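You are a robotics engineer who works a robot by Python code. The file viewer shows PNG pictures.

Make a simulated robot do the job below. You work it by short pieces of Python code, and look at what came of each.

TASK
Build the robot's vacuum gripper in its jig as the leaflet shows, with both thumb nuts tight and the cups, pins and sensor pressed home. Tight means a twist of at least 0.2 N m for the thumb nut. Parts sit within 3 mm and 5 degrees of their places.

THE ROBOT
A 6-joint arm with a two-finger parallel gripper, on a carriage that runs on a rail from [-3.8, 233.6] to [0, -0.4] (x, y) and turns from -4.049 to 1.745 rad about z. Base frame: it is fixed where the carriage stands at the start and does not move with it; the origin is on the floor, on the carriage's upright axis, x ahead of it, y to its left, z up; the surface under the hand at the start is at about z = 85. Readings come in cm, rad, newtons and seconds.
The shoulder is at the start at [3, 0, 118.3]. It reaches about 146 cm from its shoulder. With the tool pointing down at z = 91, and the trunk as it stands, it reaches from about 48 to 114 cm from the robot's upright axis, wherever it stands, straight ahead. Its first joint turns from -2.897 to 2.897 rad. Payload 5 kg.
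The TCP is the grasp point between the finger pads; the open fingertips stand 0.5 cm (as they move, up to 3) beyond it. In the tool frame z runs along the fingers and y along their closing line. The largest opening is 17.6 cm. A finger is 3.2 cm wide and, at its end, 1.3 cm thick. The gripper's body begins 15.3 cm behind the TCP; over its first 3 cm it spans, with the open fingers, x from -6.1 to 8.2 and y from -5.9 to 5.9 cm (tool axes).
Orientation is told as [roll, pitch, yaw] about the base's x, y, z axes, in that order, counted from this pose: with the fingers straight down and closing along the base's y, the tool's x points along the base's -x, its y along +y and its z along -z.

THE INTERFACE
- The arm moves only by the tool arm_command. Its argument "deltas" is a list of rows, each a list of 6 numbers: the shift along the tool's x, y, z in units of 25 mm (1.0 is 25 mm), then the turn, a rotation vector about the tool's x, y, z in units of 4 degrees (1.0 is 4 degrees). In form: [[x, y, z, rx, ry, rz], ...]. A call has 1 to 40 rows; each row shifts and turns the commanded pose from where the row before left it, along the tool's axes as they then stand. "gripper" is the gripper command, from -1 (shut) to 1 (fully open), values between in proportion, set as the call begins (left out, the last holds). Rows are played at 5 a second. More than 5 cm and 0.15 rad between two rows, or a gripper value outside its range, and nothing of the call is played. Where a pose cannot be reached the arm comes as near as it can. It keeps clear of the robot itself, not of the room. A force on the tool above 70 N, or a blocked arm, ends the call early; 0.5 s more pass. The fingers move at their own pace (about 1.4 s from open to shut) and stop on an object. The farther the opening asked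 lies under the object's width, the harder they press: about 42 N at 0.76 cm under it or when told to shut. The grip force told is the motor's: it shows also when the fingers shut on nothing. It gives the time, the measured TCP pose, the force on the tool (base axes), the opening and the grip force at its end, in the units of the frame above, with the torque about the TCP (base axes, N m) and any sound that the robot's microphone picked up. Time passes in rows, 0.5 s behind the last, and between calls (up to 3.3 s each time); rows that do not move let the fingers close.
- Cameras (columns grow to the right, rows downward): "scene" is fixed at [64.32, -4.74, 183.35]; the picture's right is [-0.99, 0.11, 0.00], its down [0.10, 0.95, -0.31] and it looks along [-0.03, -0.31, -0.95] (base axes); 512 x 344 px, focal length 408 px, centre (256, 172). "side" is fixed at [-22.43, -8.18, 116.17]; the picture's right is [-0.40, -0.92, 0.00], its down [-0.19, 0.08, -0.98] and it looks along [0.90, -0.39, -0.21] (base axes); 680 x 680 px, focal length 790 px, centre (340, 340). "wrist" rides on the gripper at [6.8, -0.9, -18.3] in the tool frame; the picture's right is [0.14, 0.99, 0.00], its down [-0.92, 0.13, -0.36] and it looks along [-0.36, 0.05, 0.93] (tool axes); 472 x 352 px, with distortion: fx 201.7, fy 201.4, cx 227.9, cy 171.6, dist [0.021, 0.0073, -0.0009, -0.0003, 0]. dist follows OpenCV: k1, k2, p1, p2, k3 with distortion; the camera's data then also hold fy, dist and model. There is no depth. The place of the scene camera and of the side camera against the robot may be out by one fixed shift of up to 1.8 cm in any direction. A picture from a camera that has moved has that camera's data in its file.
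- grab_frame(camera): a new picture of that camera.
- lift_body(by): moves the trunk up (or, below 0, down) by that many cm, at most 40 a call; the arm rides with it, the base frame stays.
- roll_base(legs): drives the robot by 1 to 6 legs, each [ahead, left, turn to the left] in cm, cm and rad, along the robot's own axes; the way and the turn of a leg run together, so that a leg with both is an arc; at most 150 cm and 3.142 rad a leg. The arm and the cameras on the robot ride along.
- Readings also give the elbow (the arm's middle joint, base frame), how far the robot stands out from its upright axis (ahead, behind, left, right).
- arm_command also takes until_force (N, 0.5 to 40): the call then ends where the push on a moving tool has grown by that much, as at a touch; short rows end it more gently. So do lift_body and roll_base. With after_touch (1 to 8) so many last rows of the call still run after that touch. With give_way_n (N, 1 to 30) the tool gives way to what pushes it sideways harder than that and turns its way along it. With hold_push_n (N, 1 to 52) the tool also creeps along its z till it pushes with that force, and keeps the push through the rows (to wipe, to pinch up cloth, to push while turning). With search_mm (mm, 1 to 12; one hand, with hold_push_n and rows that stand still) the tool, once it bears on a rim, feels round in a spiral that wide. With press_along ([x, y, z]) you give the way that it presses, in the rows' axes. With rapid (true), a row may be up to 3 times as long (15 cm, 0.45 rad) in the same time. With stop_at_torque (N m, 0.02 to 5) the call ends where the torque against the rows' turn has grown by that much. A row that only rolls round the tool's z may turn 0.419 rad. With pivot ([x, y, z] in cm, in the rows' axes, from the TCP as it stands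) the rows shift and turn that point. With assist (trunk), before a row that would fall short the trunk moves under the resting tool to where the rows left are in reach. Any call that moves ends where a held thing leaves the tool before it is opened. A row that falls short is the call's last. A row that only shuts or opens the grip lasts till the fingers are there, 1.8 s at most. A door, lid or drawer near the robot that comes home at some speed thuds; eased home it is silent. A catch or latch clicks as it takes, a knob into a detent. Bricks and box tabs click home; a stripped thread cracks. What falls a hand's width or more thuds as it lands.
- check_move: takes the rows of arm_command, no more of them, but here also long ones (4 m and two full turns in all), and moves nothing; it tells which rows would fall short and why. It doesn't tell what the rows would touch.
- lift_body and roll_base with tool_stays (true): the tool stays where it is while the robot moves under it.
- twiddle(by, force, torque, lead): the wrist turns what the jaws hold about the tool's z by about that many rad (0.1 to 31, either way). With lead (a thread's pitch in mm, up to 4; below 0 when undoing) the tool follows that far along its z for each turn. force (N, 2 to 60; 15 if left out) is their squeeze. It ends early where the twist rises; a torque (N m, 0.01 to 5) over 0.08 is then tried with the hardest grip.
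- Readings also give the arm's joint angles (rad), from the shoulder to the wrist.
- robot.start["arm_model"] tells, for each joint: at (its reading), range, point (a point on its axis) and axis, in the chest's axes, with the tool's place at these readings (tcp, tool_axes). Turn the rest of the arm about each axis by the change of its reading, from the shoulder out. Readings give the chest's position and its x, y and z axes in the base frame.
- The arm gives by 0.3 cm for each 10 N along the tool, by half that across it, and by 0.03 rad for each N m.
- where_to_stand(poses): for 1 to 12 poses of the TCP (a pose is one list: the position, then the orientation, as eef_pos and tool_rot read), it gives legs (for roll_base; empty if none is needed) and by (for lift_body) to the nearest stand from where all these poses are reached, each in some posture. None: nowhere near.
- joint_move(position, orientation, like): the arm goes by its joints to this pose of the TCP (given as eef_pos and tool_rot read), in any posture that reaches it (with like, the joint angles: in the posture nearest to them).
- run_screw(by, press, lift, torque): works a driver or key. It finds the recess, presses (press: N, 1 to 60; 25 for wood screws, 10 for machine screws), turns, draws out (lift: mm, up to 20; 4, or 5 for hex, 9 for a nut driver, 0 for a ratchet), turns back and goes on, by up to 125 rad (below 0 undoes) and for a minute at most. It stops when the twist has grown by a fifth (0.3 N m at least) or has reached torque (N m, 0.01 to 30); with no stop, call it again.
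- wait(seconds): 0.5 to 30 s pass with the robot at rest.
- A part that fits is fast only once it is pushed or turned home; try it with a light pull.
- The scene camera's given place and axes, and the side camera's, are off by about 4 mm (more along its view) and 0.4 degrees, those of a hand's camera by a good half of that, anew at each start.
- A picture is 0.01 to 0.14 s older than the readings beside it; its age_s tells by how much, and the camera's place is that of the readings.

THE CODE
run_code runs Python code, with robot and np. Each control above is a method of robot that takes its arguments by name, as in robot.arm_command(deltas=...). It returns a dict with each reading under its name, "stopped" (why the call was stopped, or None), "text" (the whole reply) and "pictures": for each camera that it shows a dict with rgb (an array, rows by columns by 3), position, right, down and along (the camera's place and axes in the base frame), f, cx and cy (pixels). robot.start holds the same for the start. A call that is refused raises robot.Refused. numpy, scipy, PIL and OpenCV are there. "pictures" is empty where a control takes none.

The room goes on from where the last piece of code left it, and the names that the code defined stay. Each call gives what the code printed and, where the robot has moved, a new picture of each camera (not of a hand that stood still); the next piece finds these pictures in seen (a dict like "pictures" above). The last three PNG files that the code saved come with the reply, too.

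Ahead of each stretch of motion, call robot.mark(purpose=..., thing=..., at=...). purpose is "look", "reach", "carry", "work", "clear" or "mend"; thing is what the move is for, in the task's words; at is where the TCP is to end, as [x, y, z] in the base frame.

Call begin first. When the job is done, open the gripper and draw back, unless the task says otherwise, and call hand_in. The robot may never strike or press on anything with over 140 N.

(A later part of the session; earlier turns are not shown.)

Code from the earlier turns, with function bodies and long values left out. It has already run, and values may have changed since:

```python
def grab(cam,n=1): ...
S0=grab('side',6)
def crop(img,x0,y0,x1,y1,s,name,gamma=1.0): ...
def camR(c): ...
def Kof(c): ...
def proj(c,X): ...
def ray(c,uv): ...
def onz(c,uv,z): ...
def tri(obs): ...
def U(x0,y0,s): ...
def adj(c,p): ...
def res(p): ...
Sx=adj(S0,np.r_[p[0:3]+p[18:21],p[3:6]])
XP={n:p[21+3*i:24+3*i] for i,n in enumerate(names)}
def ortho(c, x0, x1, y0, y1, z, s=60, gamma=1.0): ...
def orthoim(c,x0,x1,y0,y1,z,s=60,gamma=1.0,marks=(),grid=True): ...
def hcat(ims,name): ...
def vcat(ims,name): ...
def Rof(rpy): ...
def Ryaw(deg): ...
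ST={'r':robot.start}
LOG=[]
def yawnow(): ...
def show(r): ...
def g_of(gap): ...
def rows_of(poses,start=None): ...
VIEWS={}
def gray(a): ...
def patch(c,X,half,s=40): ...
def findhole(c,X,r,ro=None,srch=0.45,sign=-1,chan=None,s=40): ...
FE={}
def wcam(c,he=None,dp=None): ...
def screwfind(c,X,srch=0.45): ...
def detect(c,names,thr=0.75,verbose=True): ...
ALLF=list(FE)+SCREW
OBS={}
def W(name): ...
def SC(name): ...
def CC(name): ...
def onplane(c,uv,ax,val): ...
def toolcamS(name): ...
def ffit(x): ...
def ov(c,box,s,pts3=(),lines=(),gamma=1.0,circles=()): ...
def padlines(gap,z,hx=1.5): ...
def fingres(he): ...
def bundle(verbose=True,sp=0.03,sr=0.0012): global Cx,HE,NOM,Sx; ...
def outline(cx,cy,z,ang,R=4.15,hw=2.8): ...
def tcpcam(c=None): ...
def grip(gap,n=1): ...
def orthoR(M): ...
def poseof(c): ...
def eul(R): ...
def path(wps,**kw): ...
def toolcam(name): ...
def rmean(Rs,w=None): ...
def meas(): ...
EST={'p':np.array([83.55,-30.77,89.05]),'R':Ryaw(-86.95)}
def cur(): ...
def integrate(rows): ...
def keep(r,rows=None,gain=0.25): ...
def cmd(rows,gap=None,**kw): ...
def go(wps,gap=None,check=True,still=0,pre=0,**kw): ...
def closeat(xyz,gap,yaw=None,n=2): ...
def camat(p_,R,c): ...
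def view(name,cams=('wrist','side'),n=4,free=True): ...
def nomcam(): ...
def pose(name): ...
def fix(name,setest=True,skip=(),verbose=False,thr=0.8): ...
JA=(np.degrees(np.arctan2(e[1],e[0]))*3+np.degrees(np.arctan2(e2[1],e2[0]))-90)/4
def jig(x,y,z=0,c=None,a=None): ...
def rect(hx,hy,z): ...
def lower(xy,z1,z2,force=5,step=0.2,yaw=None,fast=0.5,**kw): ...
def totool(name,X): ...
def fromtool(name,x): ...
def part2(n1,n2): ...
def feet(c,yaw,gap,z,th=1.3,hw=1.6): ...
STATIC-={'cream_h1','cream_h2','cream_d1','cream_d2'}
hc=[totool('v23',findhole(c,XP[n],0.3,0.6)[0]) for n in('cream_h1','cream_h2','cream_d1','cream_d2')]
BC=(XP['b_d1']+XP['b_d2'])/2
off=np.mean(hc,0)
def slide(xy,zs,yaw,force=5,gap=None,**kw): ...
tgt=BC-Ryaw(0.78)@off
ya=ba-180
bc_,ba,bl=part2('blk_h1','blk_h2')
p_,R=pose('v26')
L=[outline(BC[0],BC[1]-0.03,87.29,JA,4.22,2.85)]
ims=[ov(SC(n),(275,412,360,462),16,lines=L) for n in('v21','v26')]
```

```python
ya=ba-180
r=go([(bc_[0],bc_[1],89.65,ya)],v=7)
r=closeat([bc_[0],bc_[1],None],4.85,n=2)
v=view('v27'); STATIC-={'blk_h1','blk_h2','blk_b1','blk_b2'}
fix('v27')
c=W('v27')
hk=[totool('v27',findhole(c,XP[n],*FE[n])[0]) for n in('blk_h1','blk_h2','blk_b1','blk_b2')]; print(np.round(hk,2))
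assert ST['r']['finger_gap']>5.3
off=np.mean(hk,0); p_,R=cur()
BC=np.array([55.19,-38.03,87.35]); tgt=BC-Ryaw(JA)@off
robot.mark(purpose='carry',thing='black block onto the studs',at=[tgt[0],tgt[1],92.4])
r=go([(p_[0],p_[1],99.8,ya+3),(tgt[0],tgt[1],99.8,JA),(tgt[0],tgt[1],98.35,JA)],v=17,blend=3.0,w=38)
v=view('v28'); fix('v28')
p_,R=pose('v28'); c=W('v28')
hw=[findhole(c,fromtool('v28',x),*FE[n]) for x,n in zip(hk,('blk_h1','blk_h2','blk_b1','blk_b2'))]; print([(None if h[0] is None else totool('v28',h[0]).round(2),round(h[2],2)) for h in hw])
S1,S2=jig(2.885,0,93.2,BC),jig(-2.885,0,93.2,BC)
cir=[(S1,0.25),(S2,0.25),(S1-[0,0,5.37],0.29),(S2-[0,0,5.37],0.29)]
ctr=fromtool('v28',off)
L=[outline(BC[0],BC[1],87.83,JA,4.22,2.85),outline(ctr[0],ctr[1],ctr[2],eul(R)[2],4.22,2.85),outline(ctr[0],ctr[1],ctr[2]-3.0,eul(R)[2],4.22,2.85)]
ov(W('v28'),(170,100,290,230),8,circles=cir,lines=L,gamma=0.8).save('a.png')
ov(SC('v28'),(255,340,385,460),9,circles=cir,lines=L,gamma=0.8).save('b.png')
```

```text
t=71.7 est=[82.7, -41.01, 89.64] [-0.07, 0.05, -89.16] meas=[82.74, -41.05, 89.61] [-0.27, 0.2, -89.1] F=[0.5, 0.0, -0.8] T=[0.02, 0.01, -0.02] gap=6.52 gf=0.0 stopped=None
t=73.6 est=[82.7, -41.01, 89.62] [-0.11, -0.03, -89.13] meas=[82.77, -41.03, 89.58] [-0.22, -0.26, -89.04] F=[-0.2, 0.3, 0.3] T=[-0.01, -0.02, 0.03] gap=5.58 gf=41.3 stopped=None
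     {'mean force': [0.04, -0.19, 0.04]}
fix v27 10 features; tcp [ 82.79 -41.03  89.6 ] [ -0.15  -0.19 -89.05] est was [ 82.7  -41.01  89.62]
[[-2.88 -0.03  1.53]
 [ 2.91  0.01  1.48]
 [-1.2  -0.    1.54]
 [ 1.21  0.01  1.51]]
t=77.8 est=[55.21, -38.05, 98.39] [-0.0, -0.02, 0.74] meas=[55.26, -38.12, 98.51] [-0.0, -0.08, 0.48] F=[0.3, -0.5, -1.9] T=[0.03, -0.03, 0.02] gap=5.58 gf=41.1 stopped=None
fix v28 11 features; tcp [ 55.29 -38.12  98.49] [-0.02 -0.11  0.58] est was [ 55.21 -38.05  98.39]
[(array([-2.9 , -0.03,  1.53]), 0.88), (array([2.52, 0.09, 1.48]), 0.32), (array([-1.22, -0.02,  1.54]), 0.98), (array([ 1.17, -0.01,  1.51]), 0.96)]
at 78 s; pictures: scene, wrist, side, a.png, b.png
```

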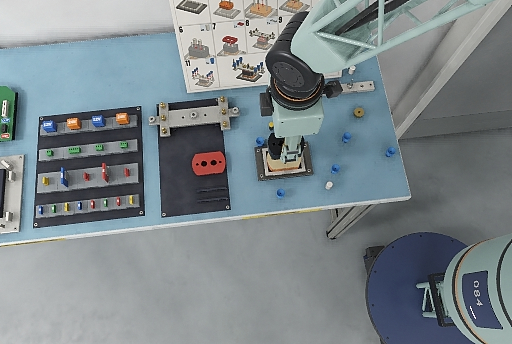

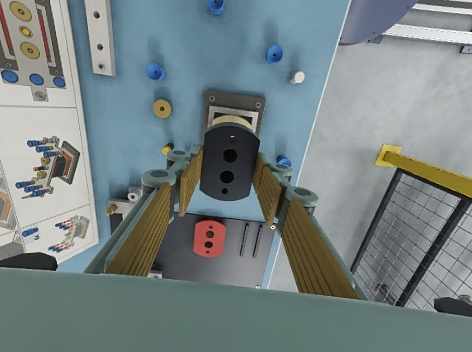

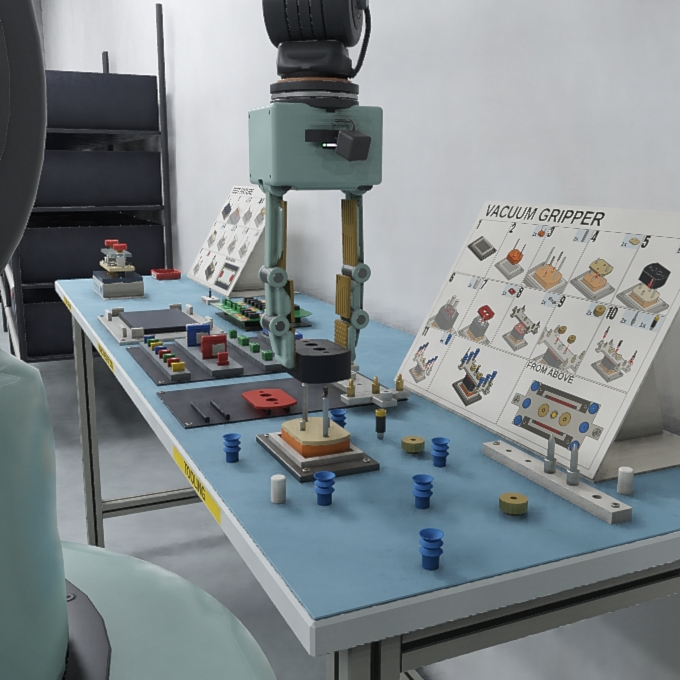

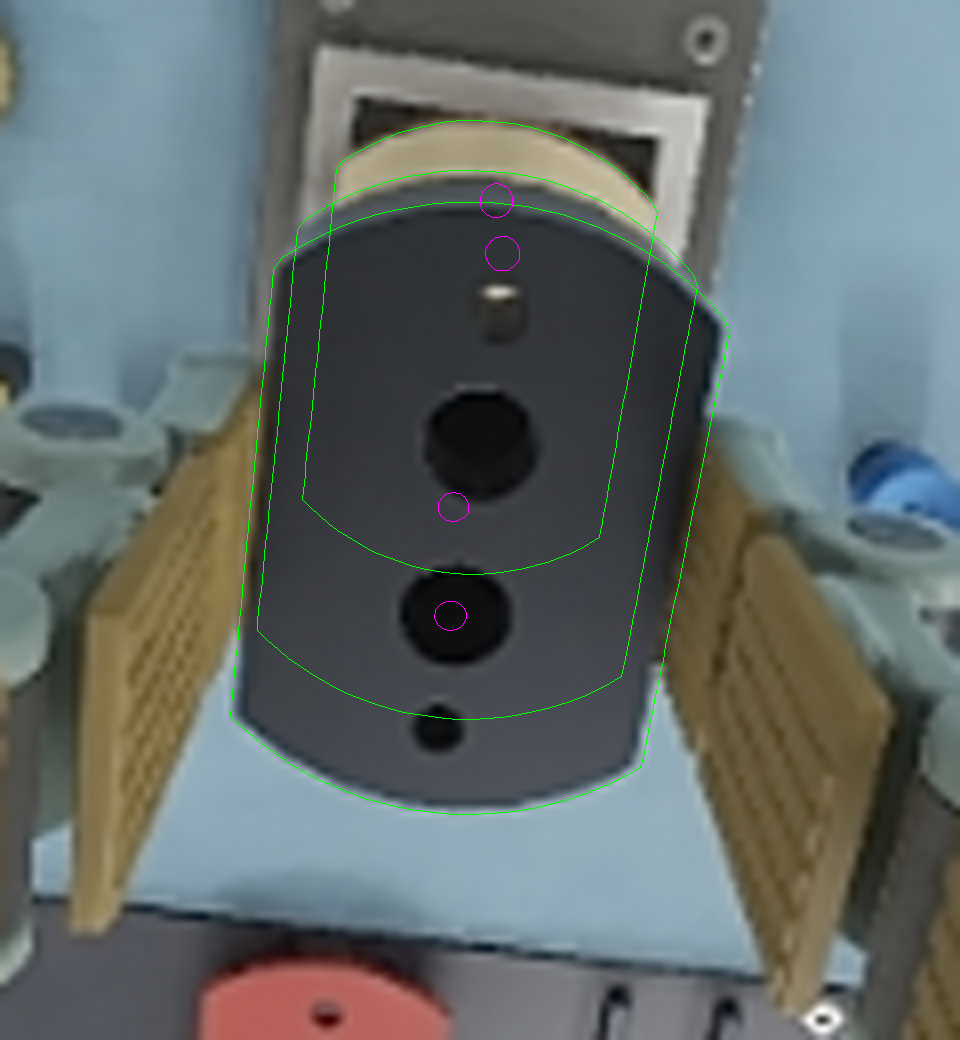

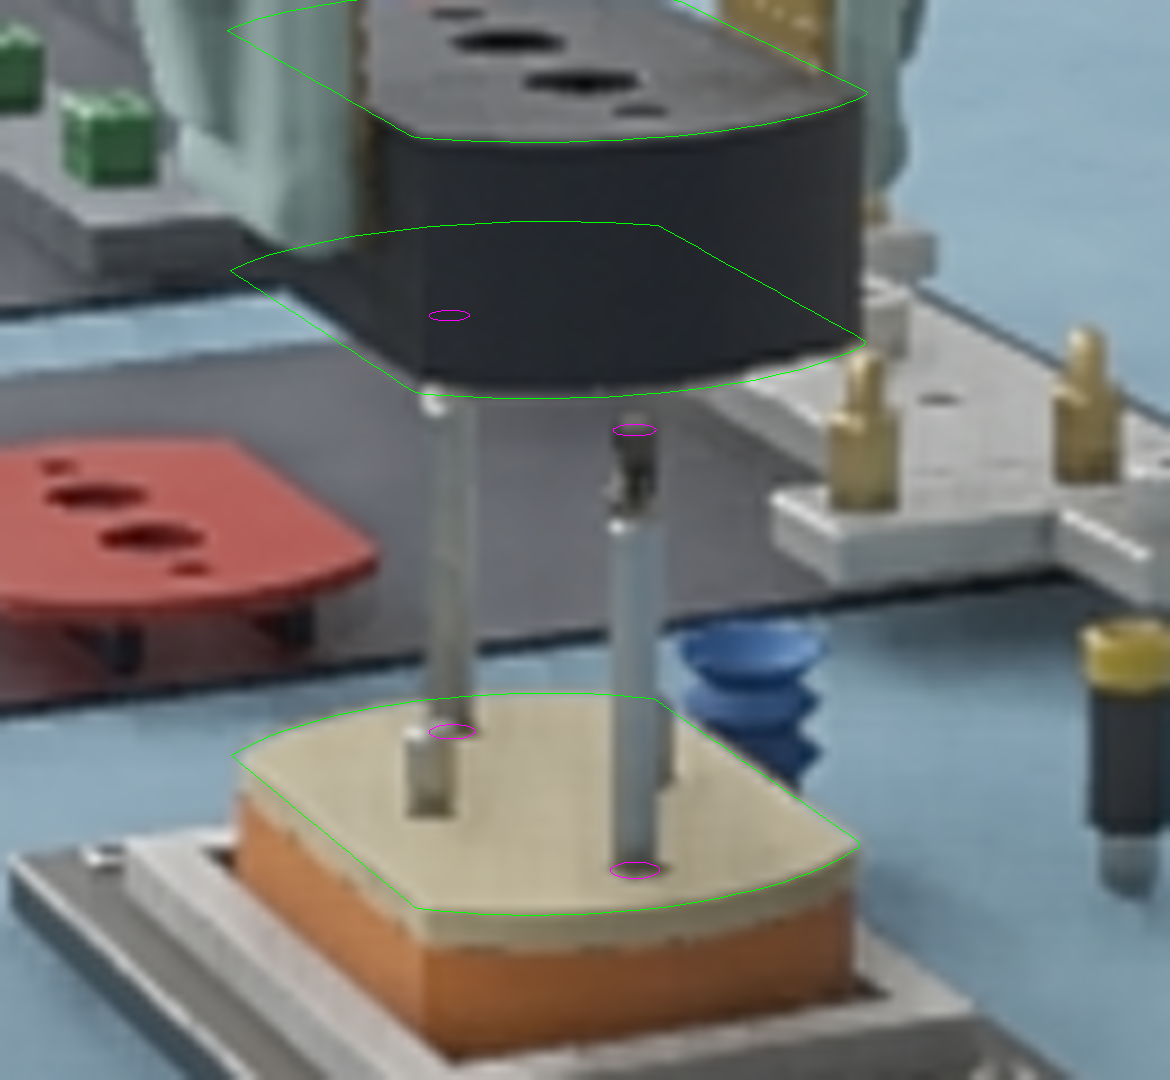

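```python
r=slide([55.21,-38.02],[(97.95,0.27),(97.2,0.13),(93.7,0.45),(93.0,0.18),(92.6,0.2),(91.9,0.14)],0.82,force=7)
v=view('v29',free=False); fix('v29',setest=False)
ctr=fromtool('v29',off); print(ctr)
ov(W('v29'),(170,100,290,230),6,gamma=0.8).save('a.png')
ov(SC('v29'),(255,370,385,480),9,lines=[outline(BC[0],BC[1],87.85,JA,4.22,2.85)],gamma=0.8).save('b.png')
```

```text
t=83.6 est=[55.11, -37.98, 92.39] [-0.08, -0.24, 0.45] meas=[55.11, -37.98, 92.39] [-0.08, -0.24, 0.44] F=[0.5, -0.4, -2.5] T=[-0.03, -0.08, 0.0] gap=5.58 gf=40.9 stopped=stopped in row 26: the force on the tool changed by as much as was asked; the commanded pose now lies on the row's line, as far along as the tool got
     {'stopped in row 26': "the force on the tool changed by as much as was asked; the commanded pose now lies on the row's line, as far along as the tool got"}
fix v29 12 features; tcp [ 55.12 -37.98  92.37] [-0.1  -0.24  0.48] est was [ 55.11 -37.98  92.39]
[ 55.11559481 -37.98383749  90.8616152 ]
at 84 s; pictures: scene, wrist, side, a.png, b.png
```

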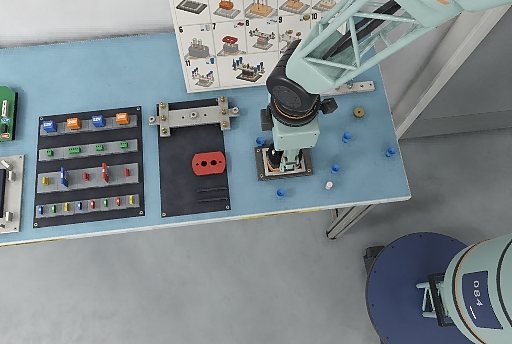

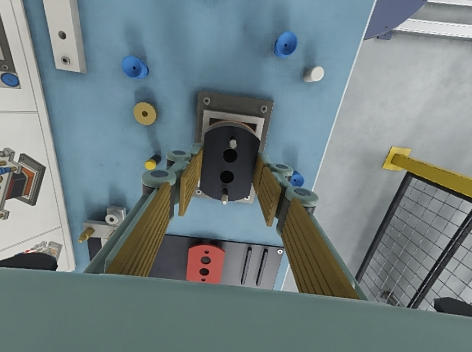

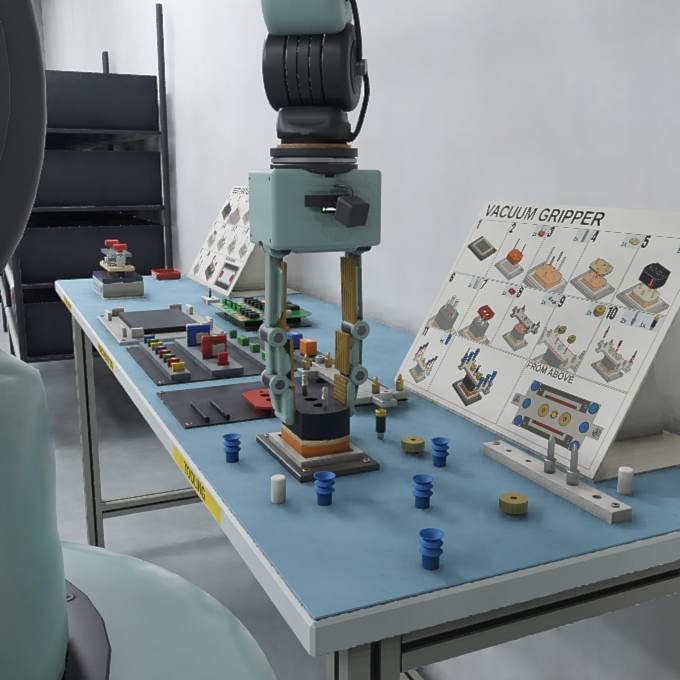

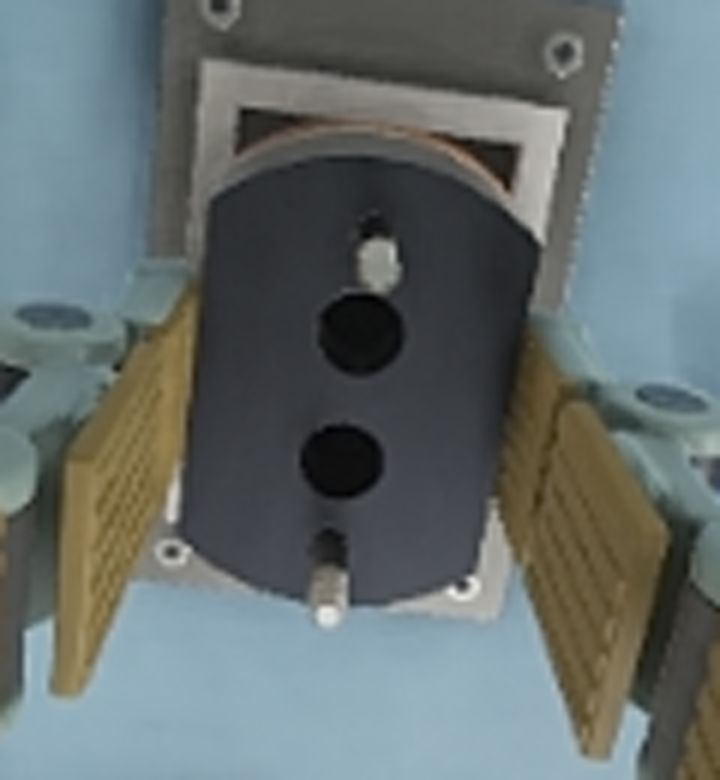

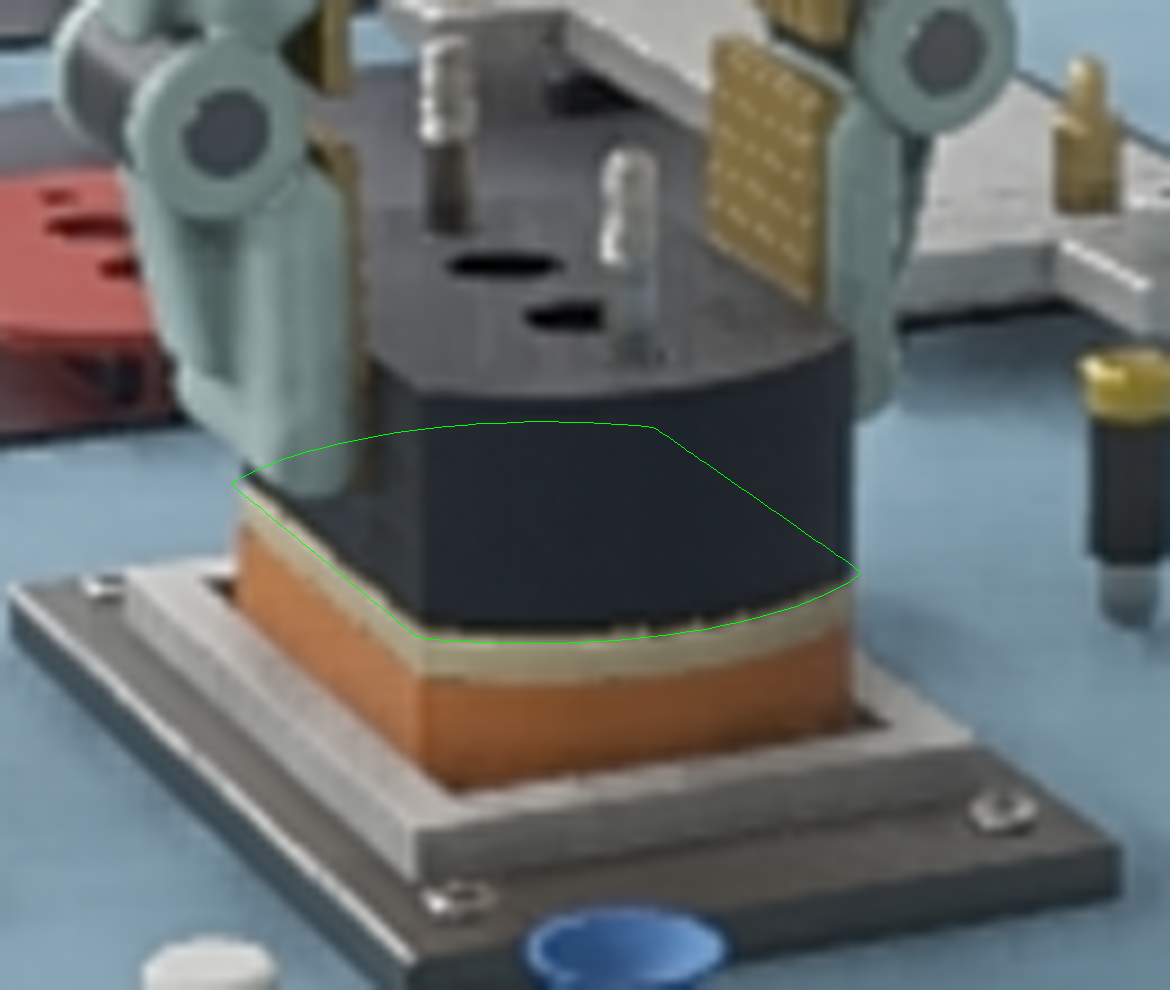

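```python
EST['p']=pose('v29')[0]; EST['R']=rmean([EST['R'],Ryaw(0.7)])
p_,R=cur()
robot.mark(purpose='clear',thing='black block',at=[p_[0],p_[1],97.2])
r=go([(p_[0],p_[1],97.2,0.8)],gap=6.4,pre=1,v=14)
F1=XP['filt1']; print(F1,XP['cupC'])
robot.mark(purpose='reach',thing='first white filter insert',at=[F1[0],F1[1],89.6])
r=go([(F1[0],F1[1],97.2,0.8),(F1[0],F1[1],91.3,0.8)],gap=2.1,v=16,blend=3.5)
v=view('v30',('wrist','side')); fix('v30',verbose=True)
p_,R=pose('v30')
L=feet(p_,eul(R)[2],2.1,87.6)
hcat([ov(W('v30'),(170,110,290,210),7,lines=L,circles=[(XP['filt1'],0.62)]),ov(SC('v30'),(245,440,345,520),8,circles=[(XP['filt1'],0.62),(XP['filt1']-[0,0,2.45],0.62)])],'a.png')
ov(SC('v30'),(255,370,385,480),9,lines=[outline(BC[0],BC[1],87.85,JA,4.22,2.85),outline(BC[0],BC[1],90.73,JA,4.22,2.85)],gamma=0.8).save('b.png')
```

```text
t=86.0 est=[55.16, -37.97, 97.19] [-0.01, -0.06, 0.85] meas=[55.28, -37.94, 97.16] [-0.06, -0.22, 1.01] F=[0.0, 0.4, 0.1] T=[0.04, 0.05, -0.03] gap=6.37 gf=0.1 stopped=None
[ 44.95324919 -30.22798349  87.28175312] [ 42.86445915 -34.05031724  87.61457495]
t=88.3 est=[44.95, -30.22, 91.31] [0.02, 0.03, 0.86] meas=[44.93, -30.19, 91.35] [0.07, 0.12, 1.03] F=[0.2, 0.4, 0.1] T=[-0.02, -0.05, -0.01] gap=2.05 gf=0.0 stopped=None
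rms 0.55 fing 0.92 HE [-0.1331 -0.1055 -0.0606  0.0016  0.0004 -0.001 ] +- [0.0244 0.0227 0.0423 0.0008 0.0008 0.0009]
DP {'v29': [0.0145, 0.0041, -0.0156, -0.0004, 0.0001, 0.0006], 'v30': [-0.014, -0.0056, 0.0128, -0.0001, 0.0008, 0.0008]}
fix v30 4 features; tcp [ 44.91 -30.2   91.34] [0.04 0.12 0.99] est was [ 44.95 -30.22  91.31]
at 88 s; pictures: scene, wrist, side, a.png, b.png
```

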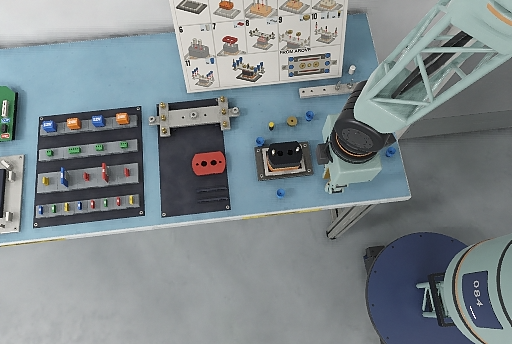

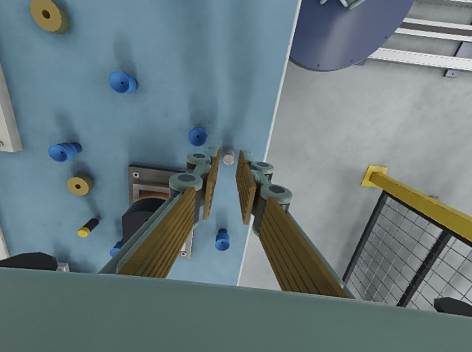

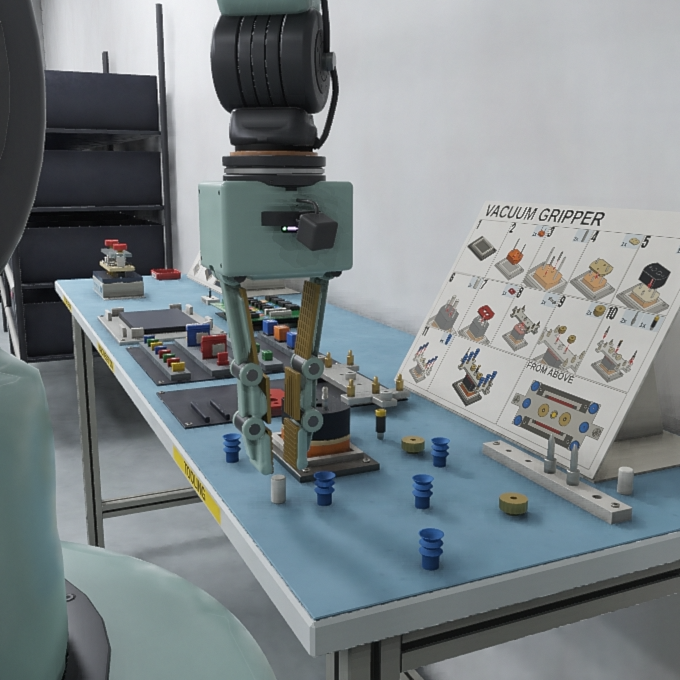

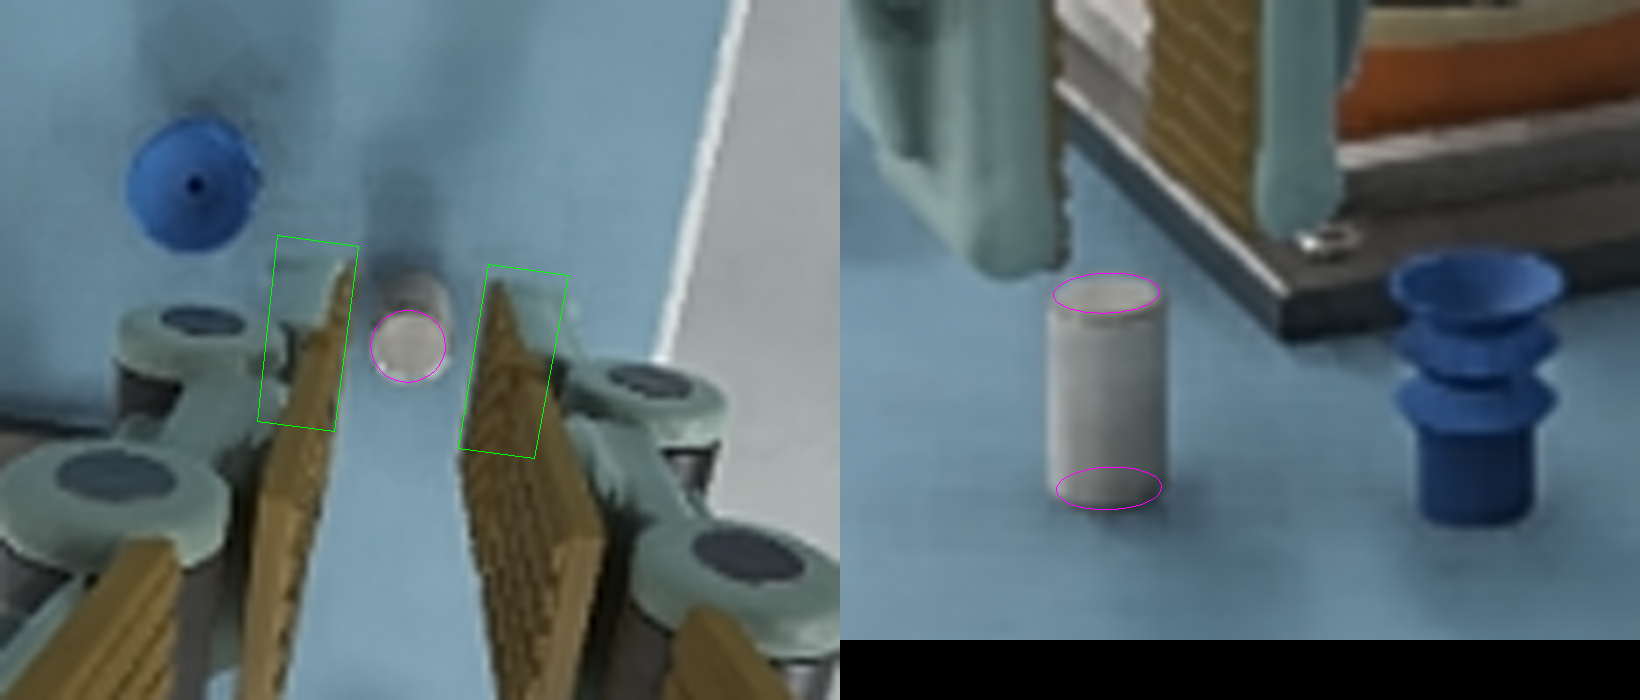

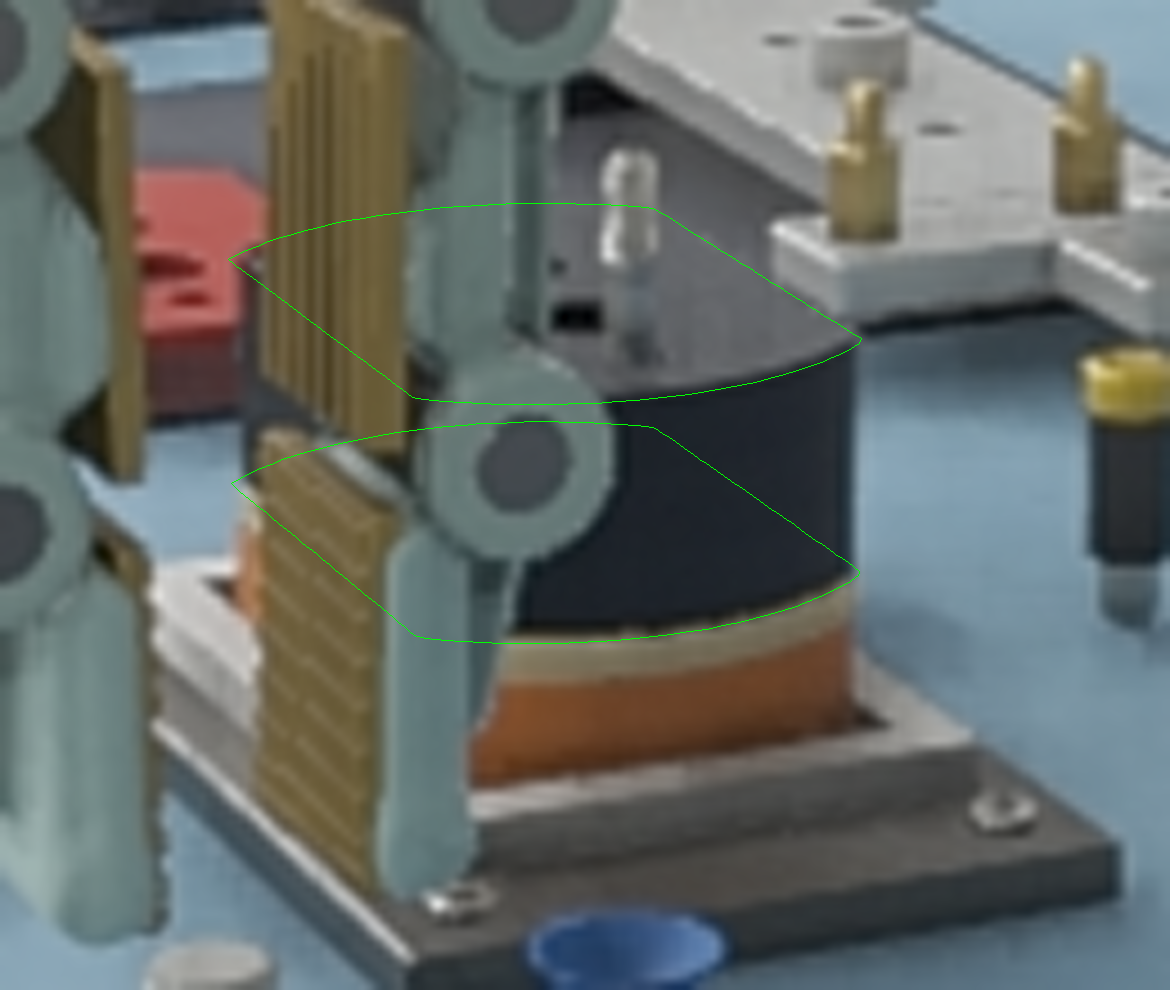

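```python
F1=onz(W('v30'),U(170,110,7)(409,347.5),87.28)[0]; print(F1)
r=go([(F1[0],F1[1],89.68,0.8)],v=6)
r=closeat([F1[0],F1[1],None],0.9,n=2)
v=view('v31'); fix('v31')
a=ov(W('v31'),(205,135,255,195),12,circles=[(F1,0.62)]); print('in tool',totool('v31',F1))
assert 1.0<ST['r']['finger_gap']<1.6
KC=np.array([55.12,-37.98,90.77])
XP['k_b1']=jig(1.205,0,90.77,KC,0.5); XP['k_b2']=jig(-1.205,0,90.77,KC,0.5)
p_,R=cur(); H=XP['k_b1']
robot.mark(purpose='carry',thing='first white filter insert into the black block',at=[H[0],H[1],93.9])
r=go([(p_[0],p_[1],99.2,0.8),(H[0],H[1],99.2,0.8),(H[0],H[1],96.3,0.8)],v=16,blend=2.5)
v=view('v32'); fix('v32')
dt=totool('v31',F1); top=fromtool('v32',dt); bot=top-[0,0,2.48]; print(top,bot,H)
cir=[(top,0.62),(bot,0.62),(XP['k_b1'],0.72),(XP['k_b2'],0.72)]
hcat([a,ov(W('v32'),(205,120,255,195),12,circles=cir,gamma=0.7)],'a.png')
ov(SC('v32'),(285,360,350,420),16,circles=cir,gamma=0.8).save('b.png')
```

```text
[ 44.96716691 -30.21032193  87.28      ]
t=89.6 est=[44.96, -30.2, 89.65] [0.01, 0.05, 0.85] meas=[44.95, -30.18, 89.55] [0.03, 0.19, 0.99] F=[0.3, -0.6, 0.4] T=[-0.01, 0.02, -0.01] gap=2.05 gf=0.0 stopped=None
t=91.0 est=[44.96, -30.2, 89.63] [0.01, 0.08, 0.88] meas=[44.93, -30.18, 89.57] [0.03, 0.18, 1.0] F=[-0.5, 0.9, 0.1] T=[0.02, -0.02, 0.02] gap=1.35 gf=19.6 stopped=None
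     {'mean force': [0.47, -0.56, 0.08]}
fix v31 3 features; tcp [ 45.   -30.2   89.56] [0.03 0.12 0.93] est was [ 44.96 -30.2   89.63]
in tool [ 0.03051469 -0.01448641  2.27600203]
t=93.7 est=[56.33, -37.92, 96.34] [-0.01, 0.03, 0.86] meas=[56.33, -37.77, 96.47] [-0.03, 0.13, 1.05] F=[-0.6, -0.2, 0.2] T=[0.01, -0.01, -0.03] gap=1.35 gf=19.8 stopped=None
fix v32 11 features; tcp [ 56.37 -37.79  96.43] [-0.    0.06  1.03] est was [ 56.33 -37.92  96.34]
[ 56.3434138  -37.7982419   94.15216069] [ 56.3434138  -37.7982419   91.67216069] [ 56.32495412 -37.96948452  90.77      ]
at 94 s; pictures: scene, wrist, side, a.png, b.png
```

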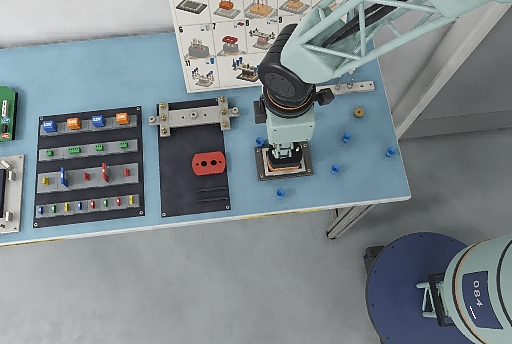

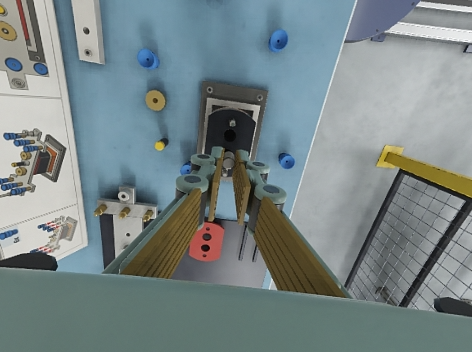

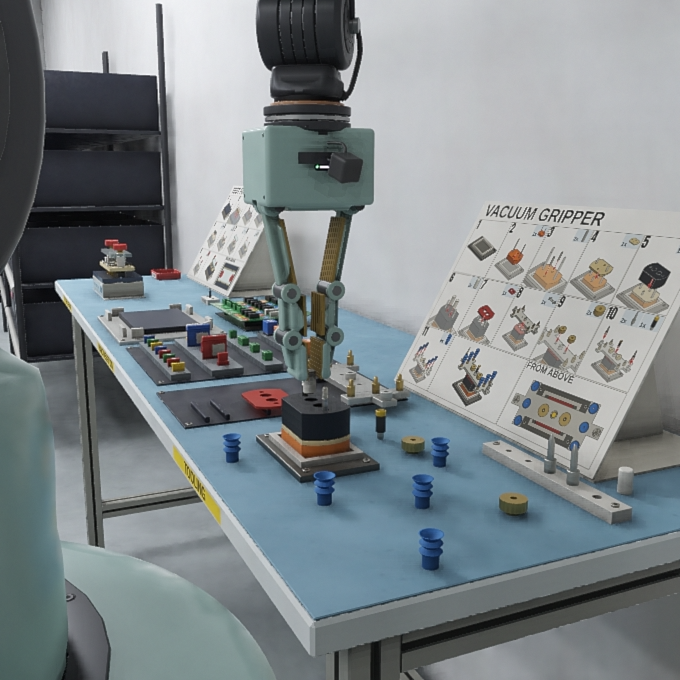

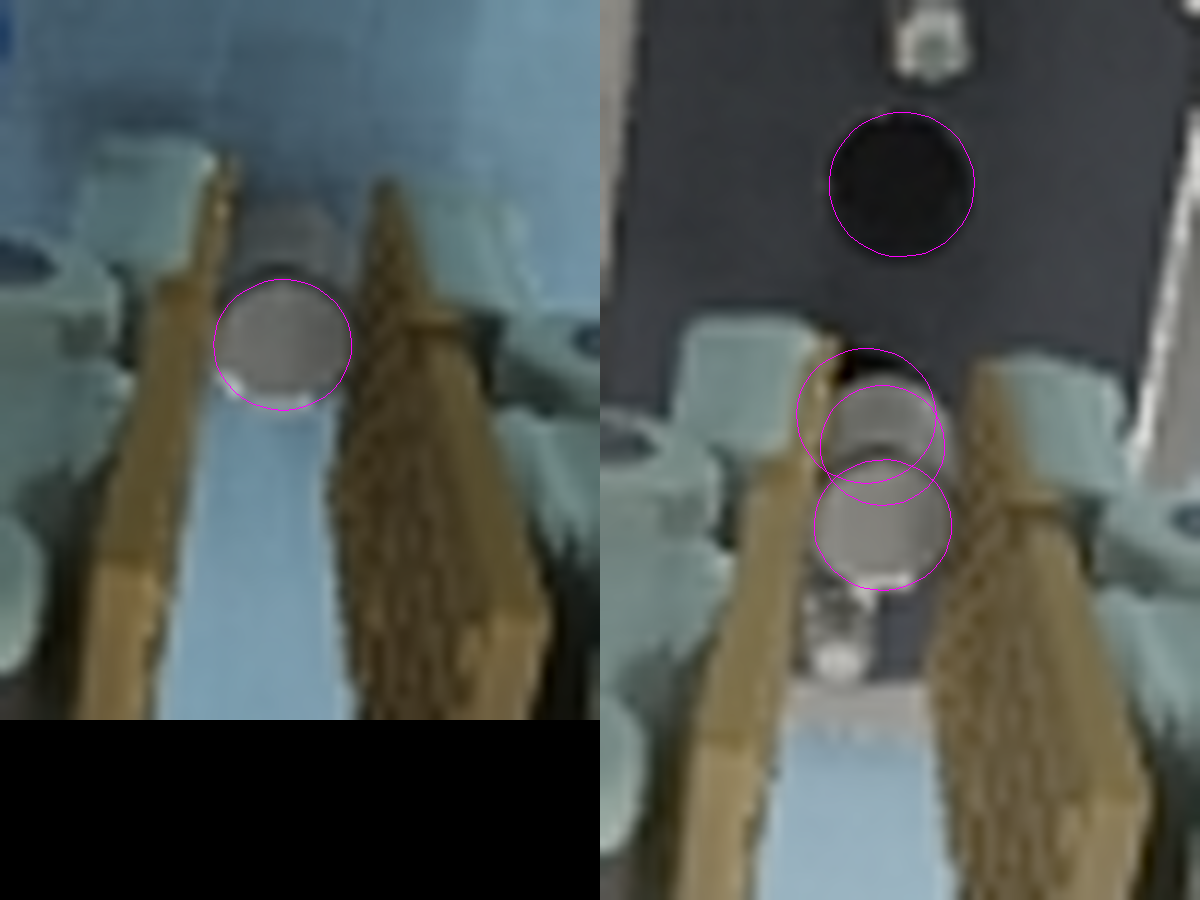

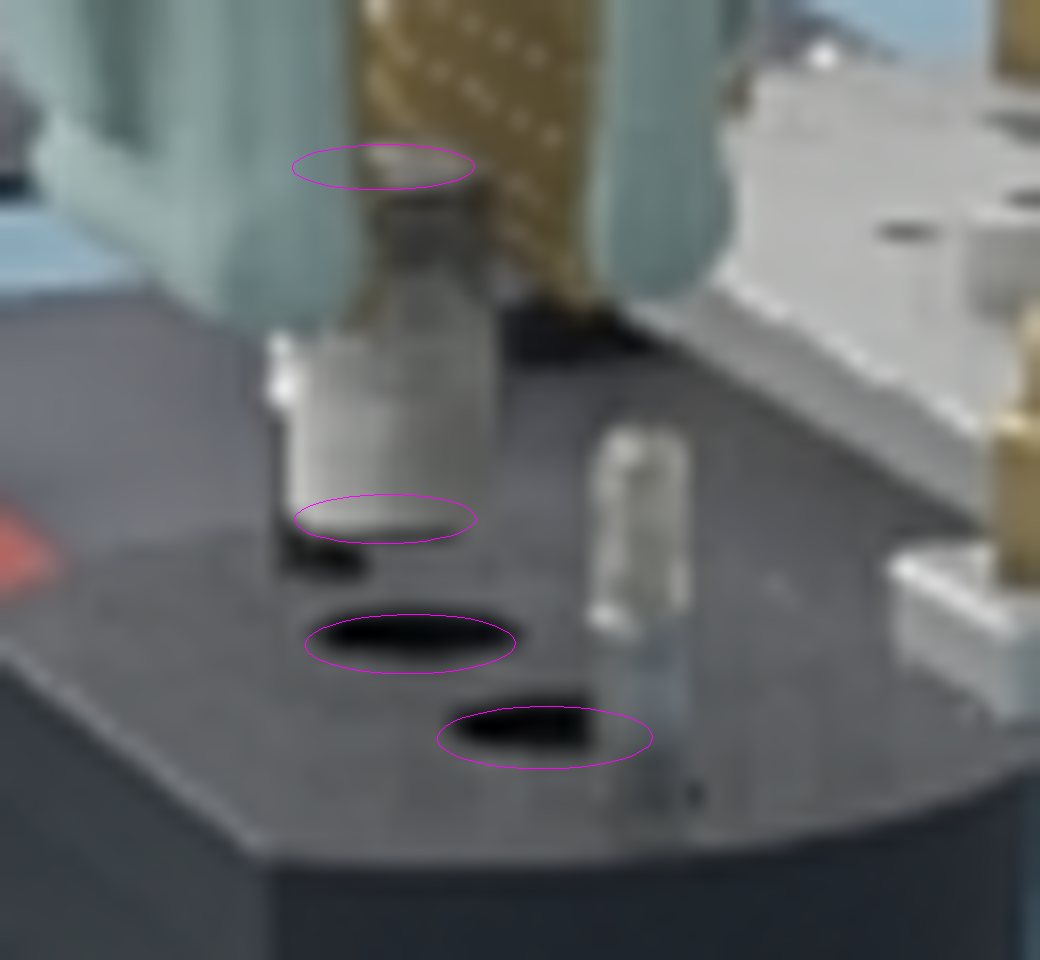

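```python
def keep(r,rows=None,gain=0.2):
    ST['r']=r; c=r['pictures'].get('wrist') if r.get('pictures') else None
    if c is None: c=robot.grab_frame(camera='wrist')['pictures']['wrist']
    ST['cam']={k:x for k,x in c.items() if k!='rgb'}
    LOG.append({k:x for k,x in r.items() if k!='pictures'})
    mp,mR=meas(); Fv=np.array(r.get('mean force',r['wrist_force'])); F=np.linalg.norm(Fv)
    if rows is not None and not r['stopped']:
        p_,R=integrate(rows); g=gain if F<3 else 0
        EST['p']=p_+g*(mp-p_); EST['R']=rmean([R,mR],[1-g,g])
    elif rows is not None and 'line' in str(r['stopped']):
        p_,R=integrate(rows)      # straight-down rows: x, y and the turn stay as commanded
        EST['p']=np.r_[p_[:2],mp[2]-0.038*max(0,r['wrist_force'][2])*(r['wrist_force'][2]>2)]; EST['R']=R
    else:
        EST['p']=mp-np.array([0.015,0.015,0.038])*np.array(r['wrist_force'])*(F>3); EST['R']=rmean([EST['R'],mR],[0.3,0.7]) if rows is None and not ST.get('turned') else mR
    print(f"t={r['time']} est={EST['p'].round(2).tolist()} {eul(EST['R']).round(2).tolist()} meas={mp.round(2).tolist()} {eul(mR).round(2).tolist()} F={r['wrist_force']} T={r['ft_torque']} gap={r['finger_gap']} gf={r['gripper_force']} stopped={r['stopped'] and r['stopped'][:70]}")
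    known={'time','eef_pos','tool_rot','wrist_force','ft_torque','finger_gap','gripper_force','stopped','text','pictures','joint angles','elbow','trunk travel left (down, up)','robot x, y, heading','stands out','chest position','chest axes',"joints allow a turn about the tool's z of"}
    ex={k:x for k,x in r.items() if k not in known and not k.startswith('stopped in row')}
    if ex: print('    ',ex)
    return r
def fix(name,setest=True,skip=(),verbose=False,thr=0.8,gain=0.35):
    names=[n for n in ALLF if n in STATIC and n not in skip]
    o=detect(W(name),names,thr,verbose=False)
    if len(o)>=3:
        c=W(name); e={n:(onz(c,o[n],XP[n][2])[0]-XP[n])[:2] for n in o}; med=np.median(list(e.values()),0)
        o={n:o[n] for n in o if np.linalg.norm(e[n]-med)<0.15}
    OBS[name]=o; bundle(verbose,sp=0.055,sr=0.0012)
    p_,R=pose(name); print('fix',name,len(o),'features; tcp',p_.round(2),eul(R).round(2),'est was',EST['p'].round(2))
    if setest: EST['p']=EST['p']+gain*(p_-EST['p'])
    return o
EST['p']=np.array([56.345,-37.88,96.38])
r=slide([56.33,-37.98],[(95.9,0.25),(95.2,0.14),(94.2,0.3),(93.6,0.15)],0.8,force=5)
v=view('v33',free=False); fix('v33',setest=False)
top=fromtool('v33',dt); print('filter top',top)
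hcat([ov(W('v33'),(205,120,255,195),12,circles=[(top,0.62)],gamma=0.7),ov(SC('v33'),(285,360,350,420),14,circles=[(top,0.62)],gamma=0.8)],'a.png')
```

```text
t=95.8 est=[56.33, -37.98, 95.43] [0.0, 0.0, 0.8] meas=[56.29, -38.02, 95.51] [-0.1, -0.41, 0.98] F=[2.3, 0.1, 2.2] T=[0.01, -0.06, 0.02] gap=1.35 gf=19.9 stopped=stopped in row 8: the force on the tool changed by as much as was aske
fix v33 11 features; tcp [ 56.26 -37.97  95.48] [-0.08 -0.36  1.01] est was [ 56.33 -37.98  95.43]
filter top [ 56.2436809  -37.98764983  93.20314413]
at 96 s; pictures: scene, wrist, side, a.png
```

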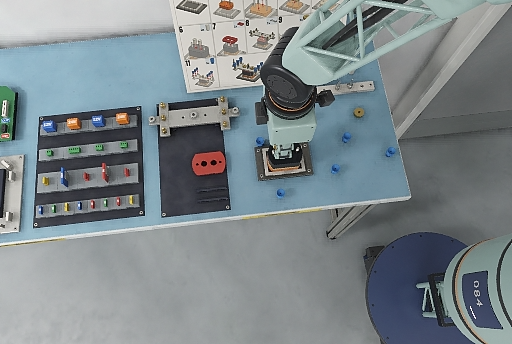

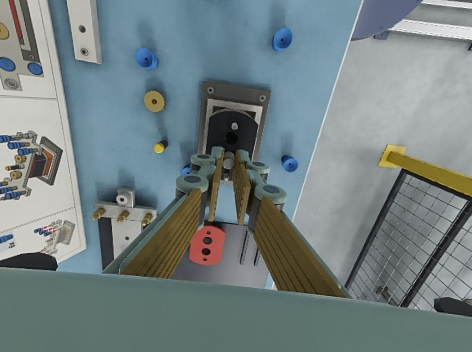

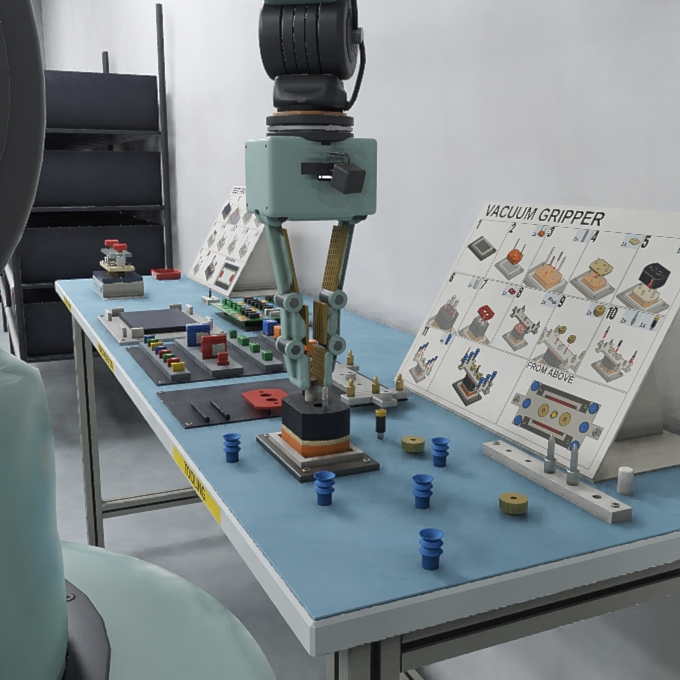

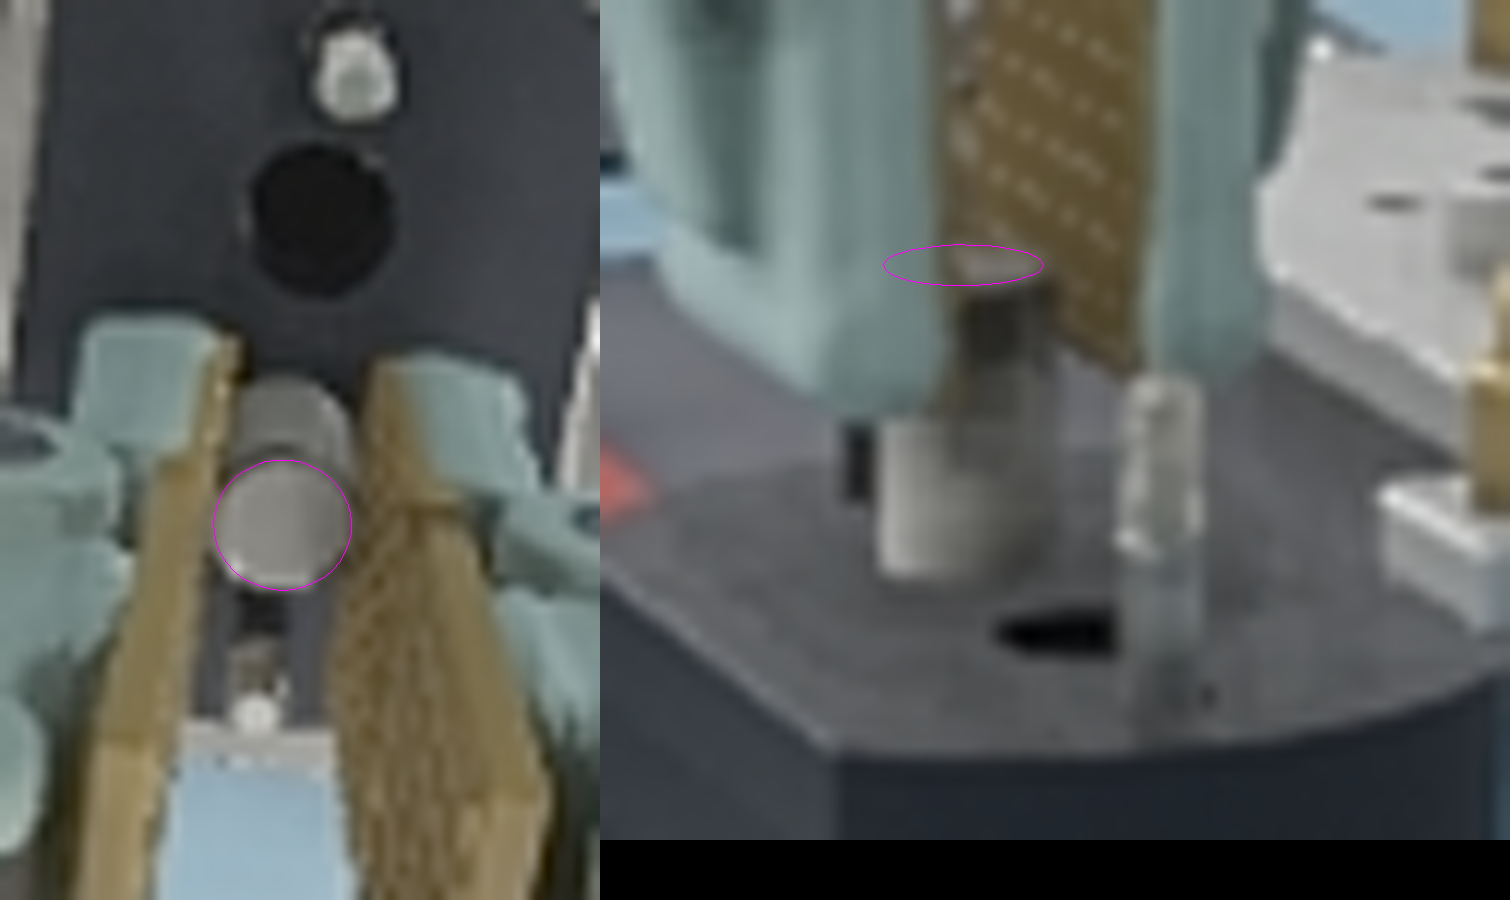

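```python
r=slide([56.41,-37.98],[(95.40,0.1),(94.9,0.13),(94.2,0.3),(93.6,0.15)],0.8,force=5)
v=view('v34',free=False); fix('v34',setest=False)
top=fromtool('v34',dt); print('filter top',top)
hcat([ov(W('v34'),(205,120,255,195),12,circles=[(top,0.62)],gamma=0.7),ov(SC('v34'),(285,360,350,420),14,circles=[(top,0.62)],gamma=0.8)],'a.png')
```

```text
t=97.0 est=[56.41, -37.98, 95.52] [0.0, 0.0, 0.8] meas=[56.27, -38.07, 95.52] [0.09, -0.15, 1.03] F=[0.7, 1.0, 0.6] T=[0.1, 0.0, -0.02] gap=1.35 gf=19.8 stopped=stopped in row 4: the force on the tool changed by as much as was aske
fix v34 11 features; tcp [ 56.27 -38.04  95.49] [ 0.08 -0.14  1.06] est was [ 56.41 -37.98  95.52]
filter top [ 56.25111251 -38.05344983  93.21775513]
at 97 s; pictures: scene, wrist, side, a.png
```

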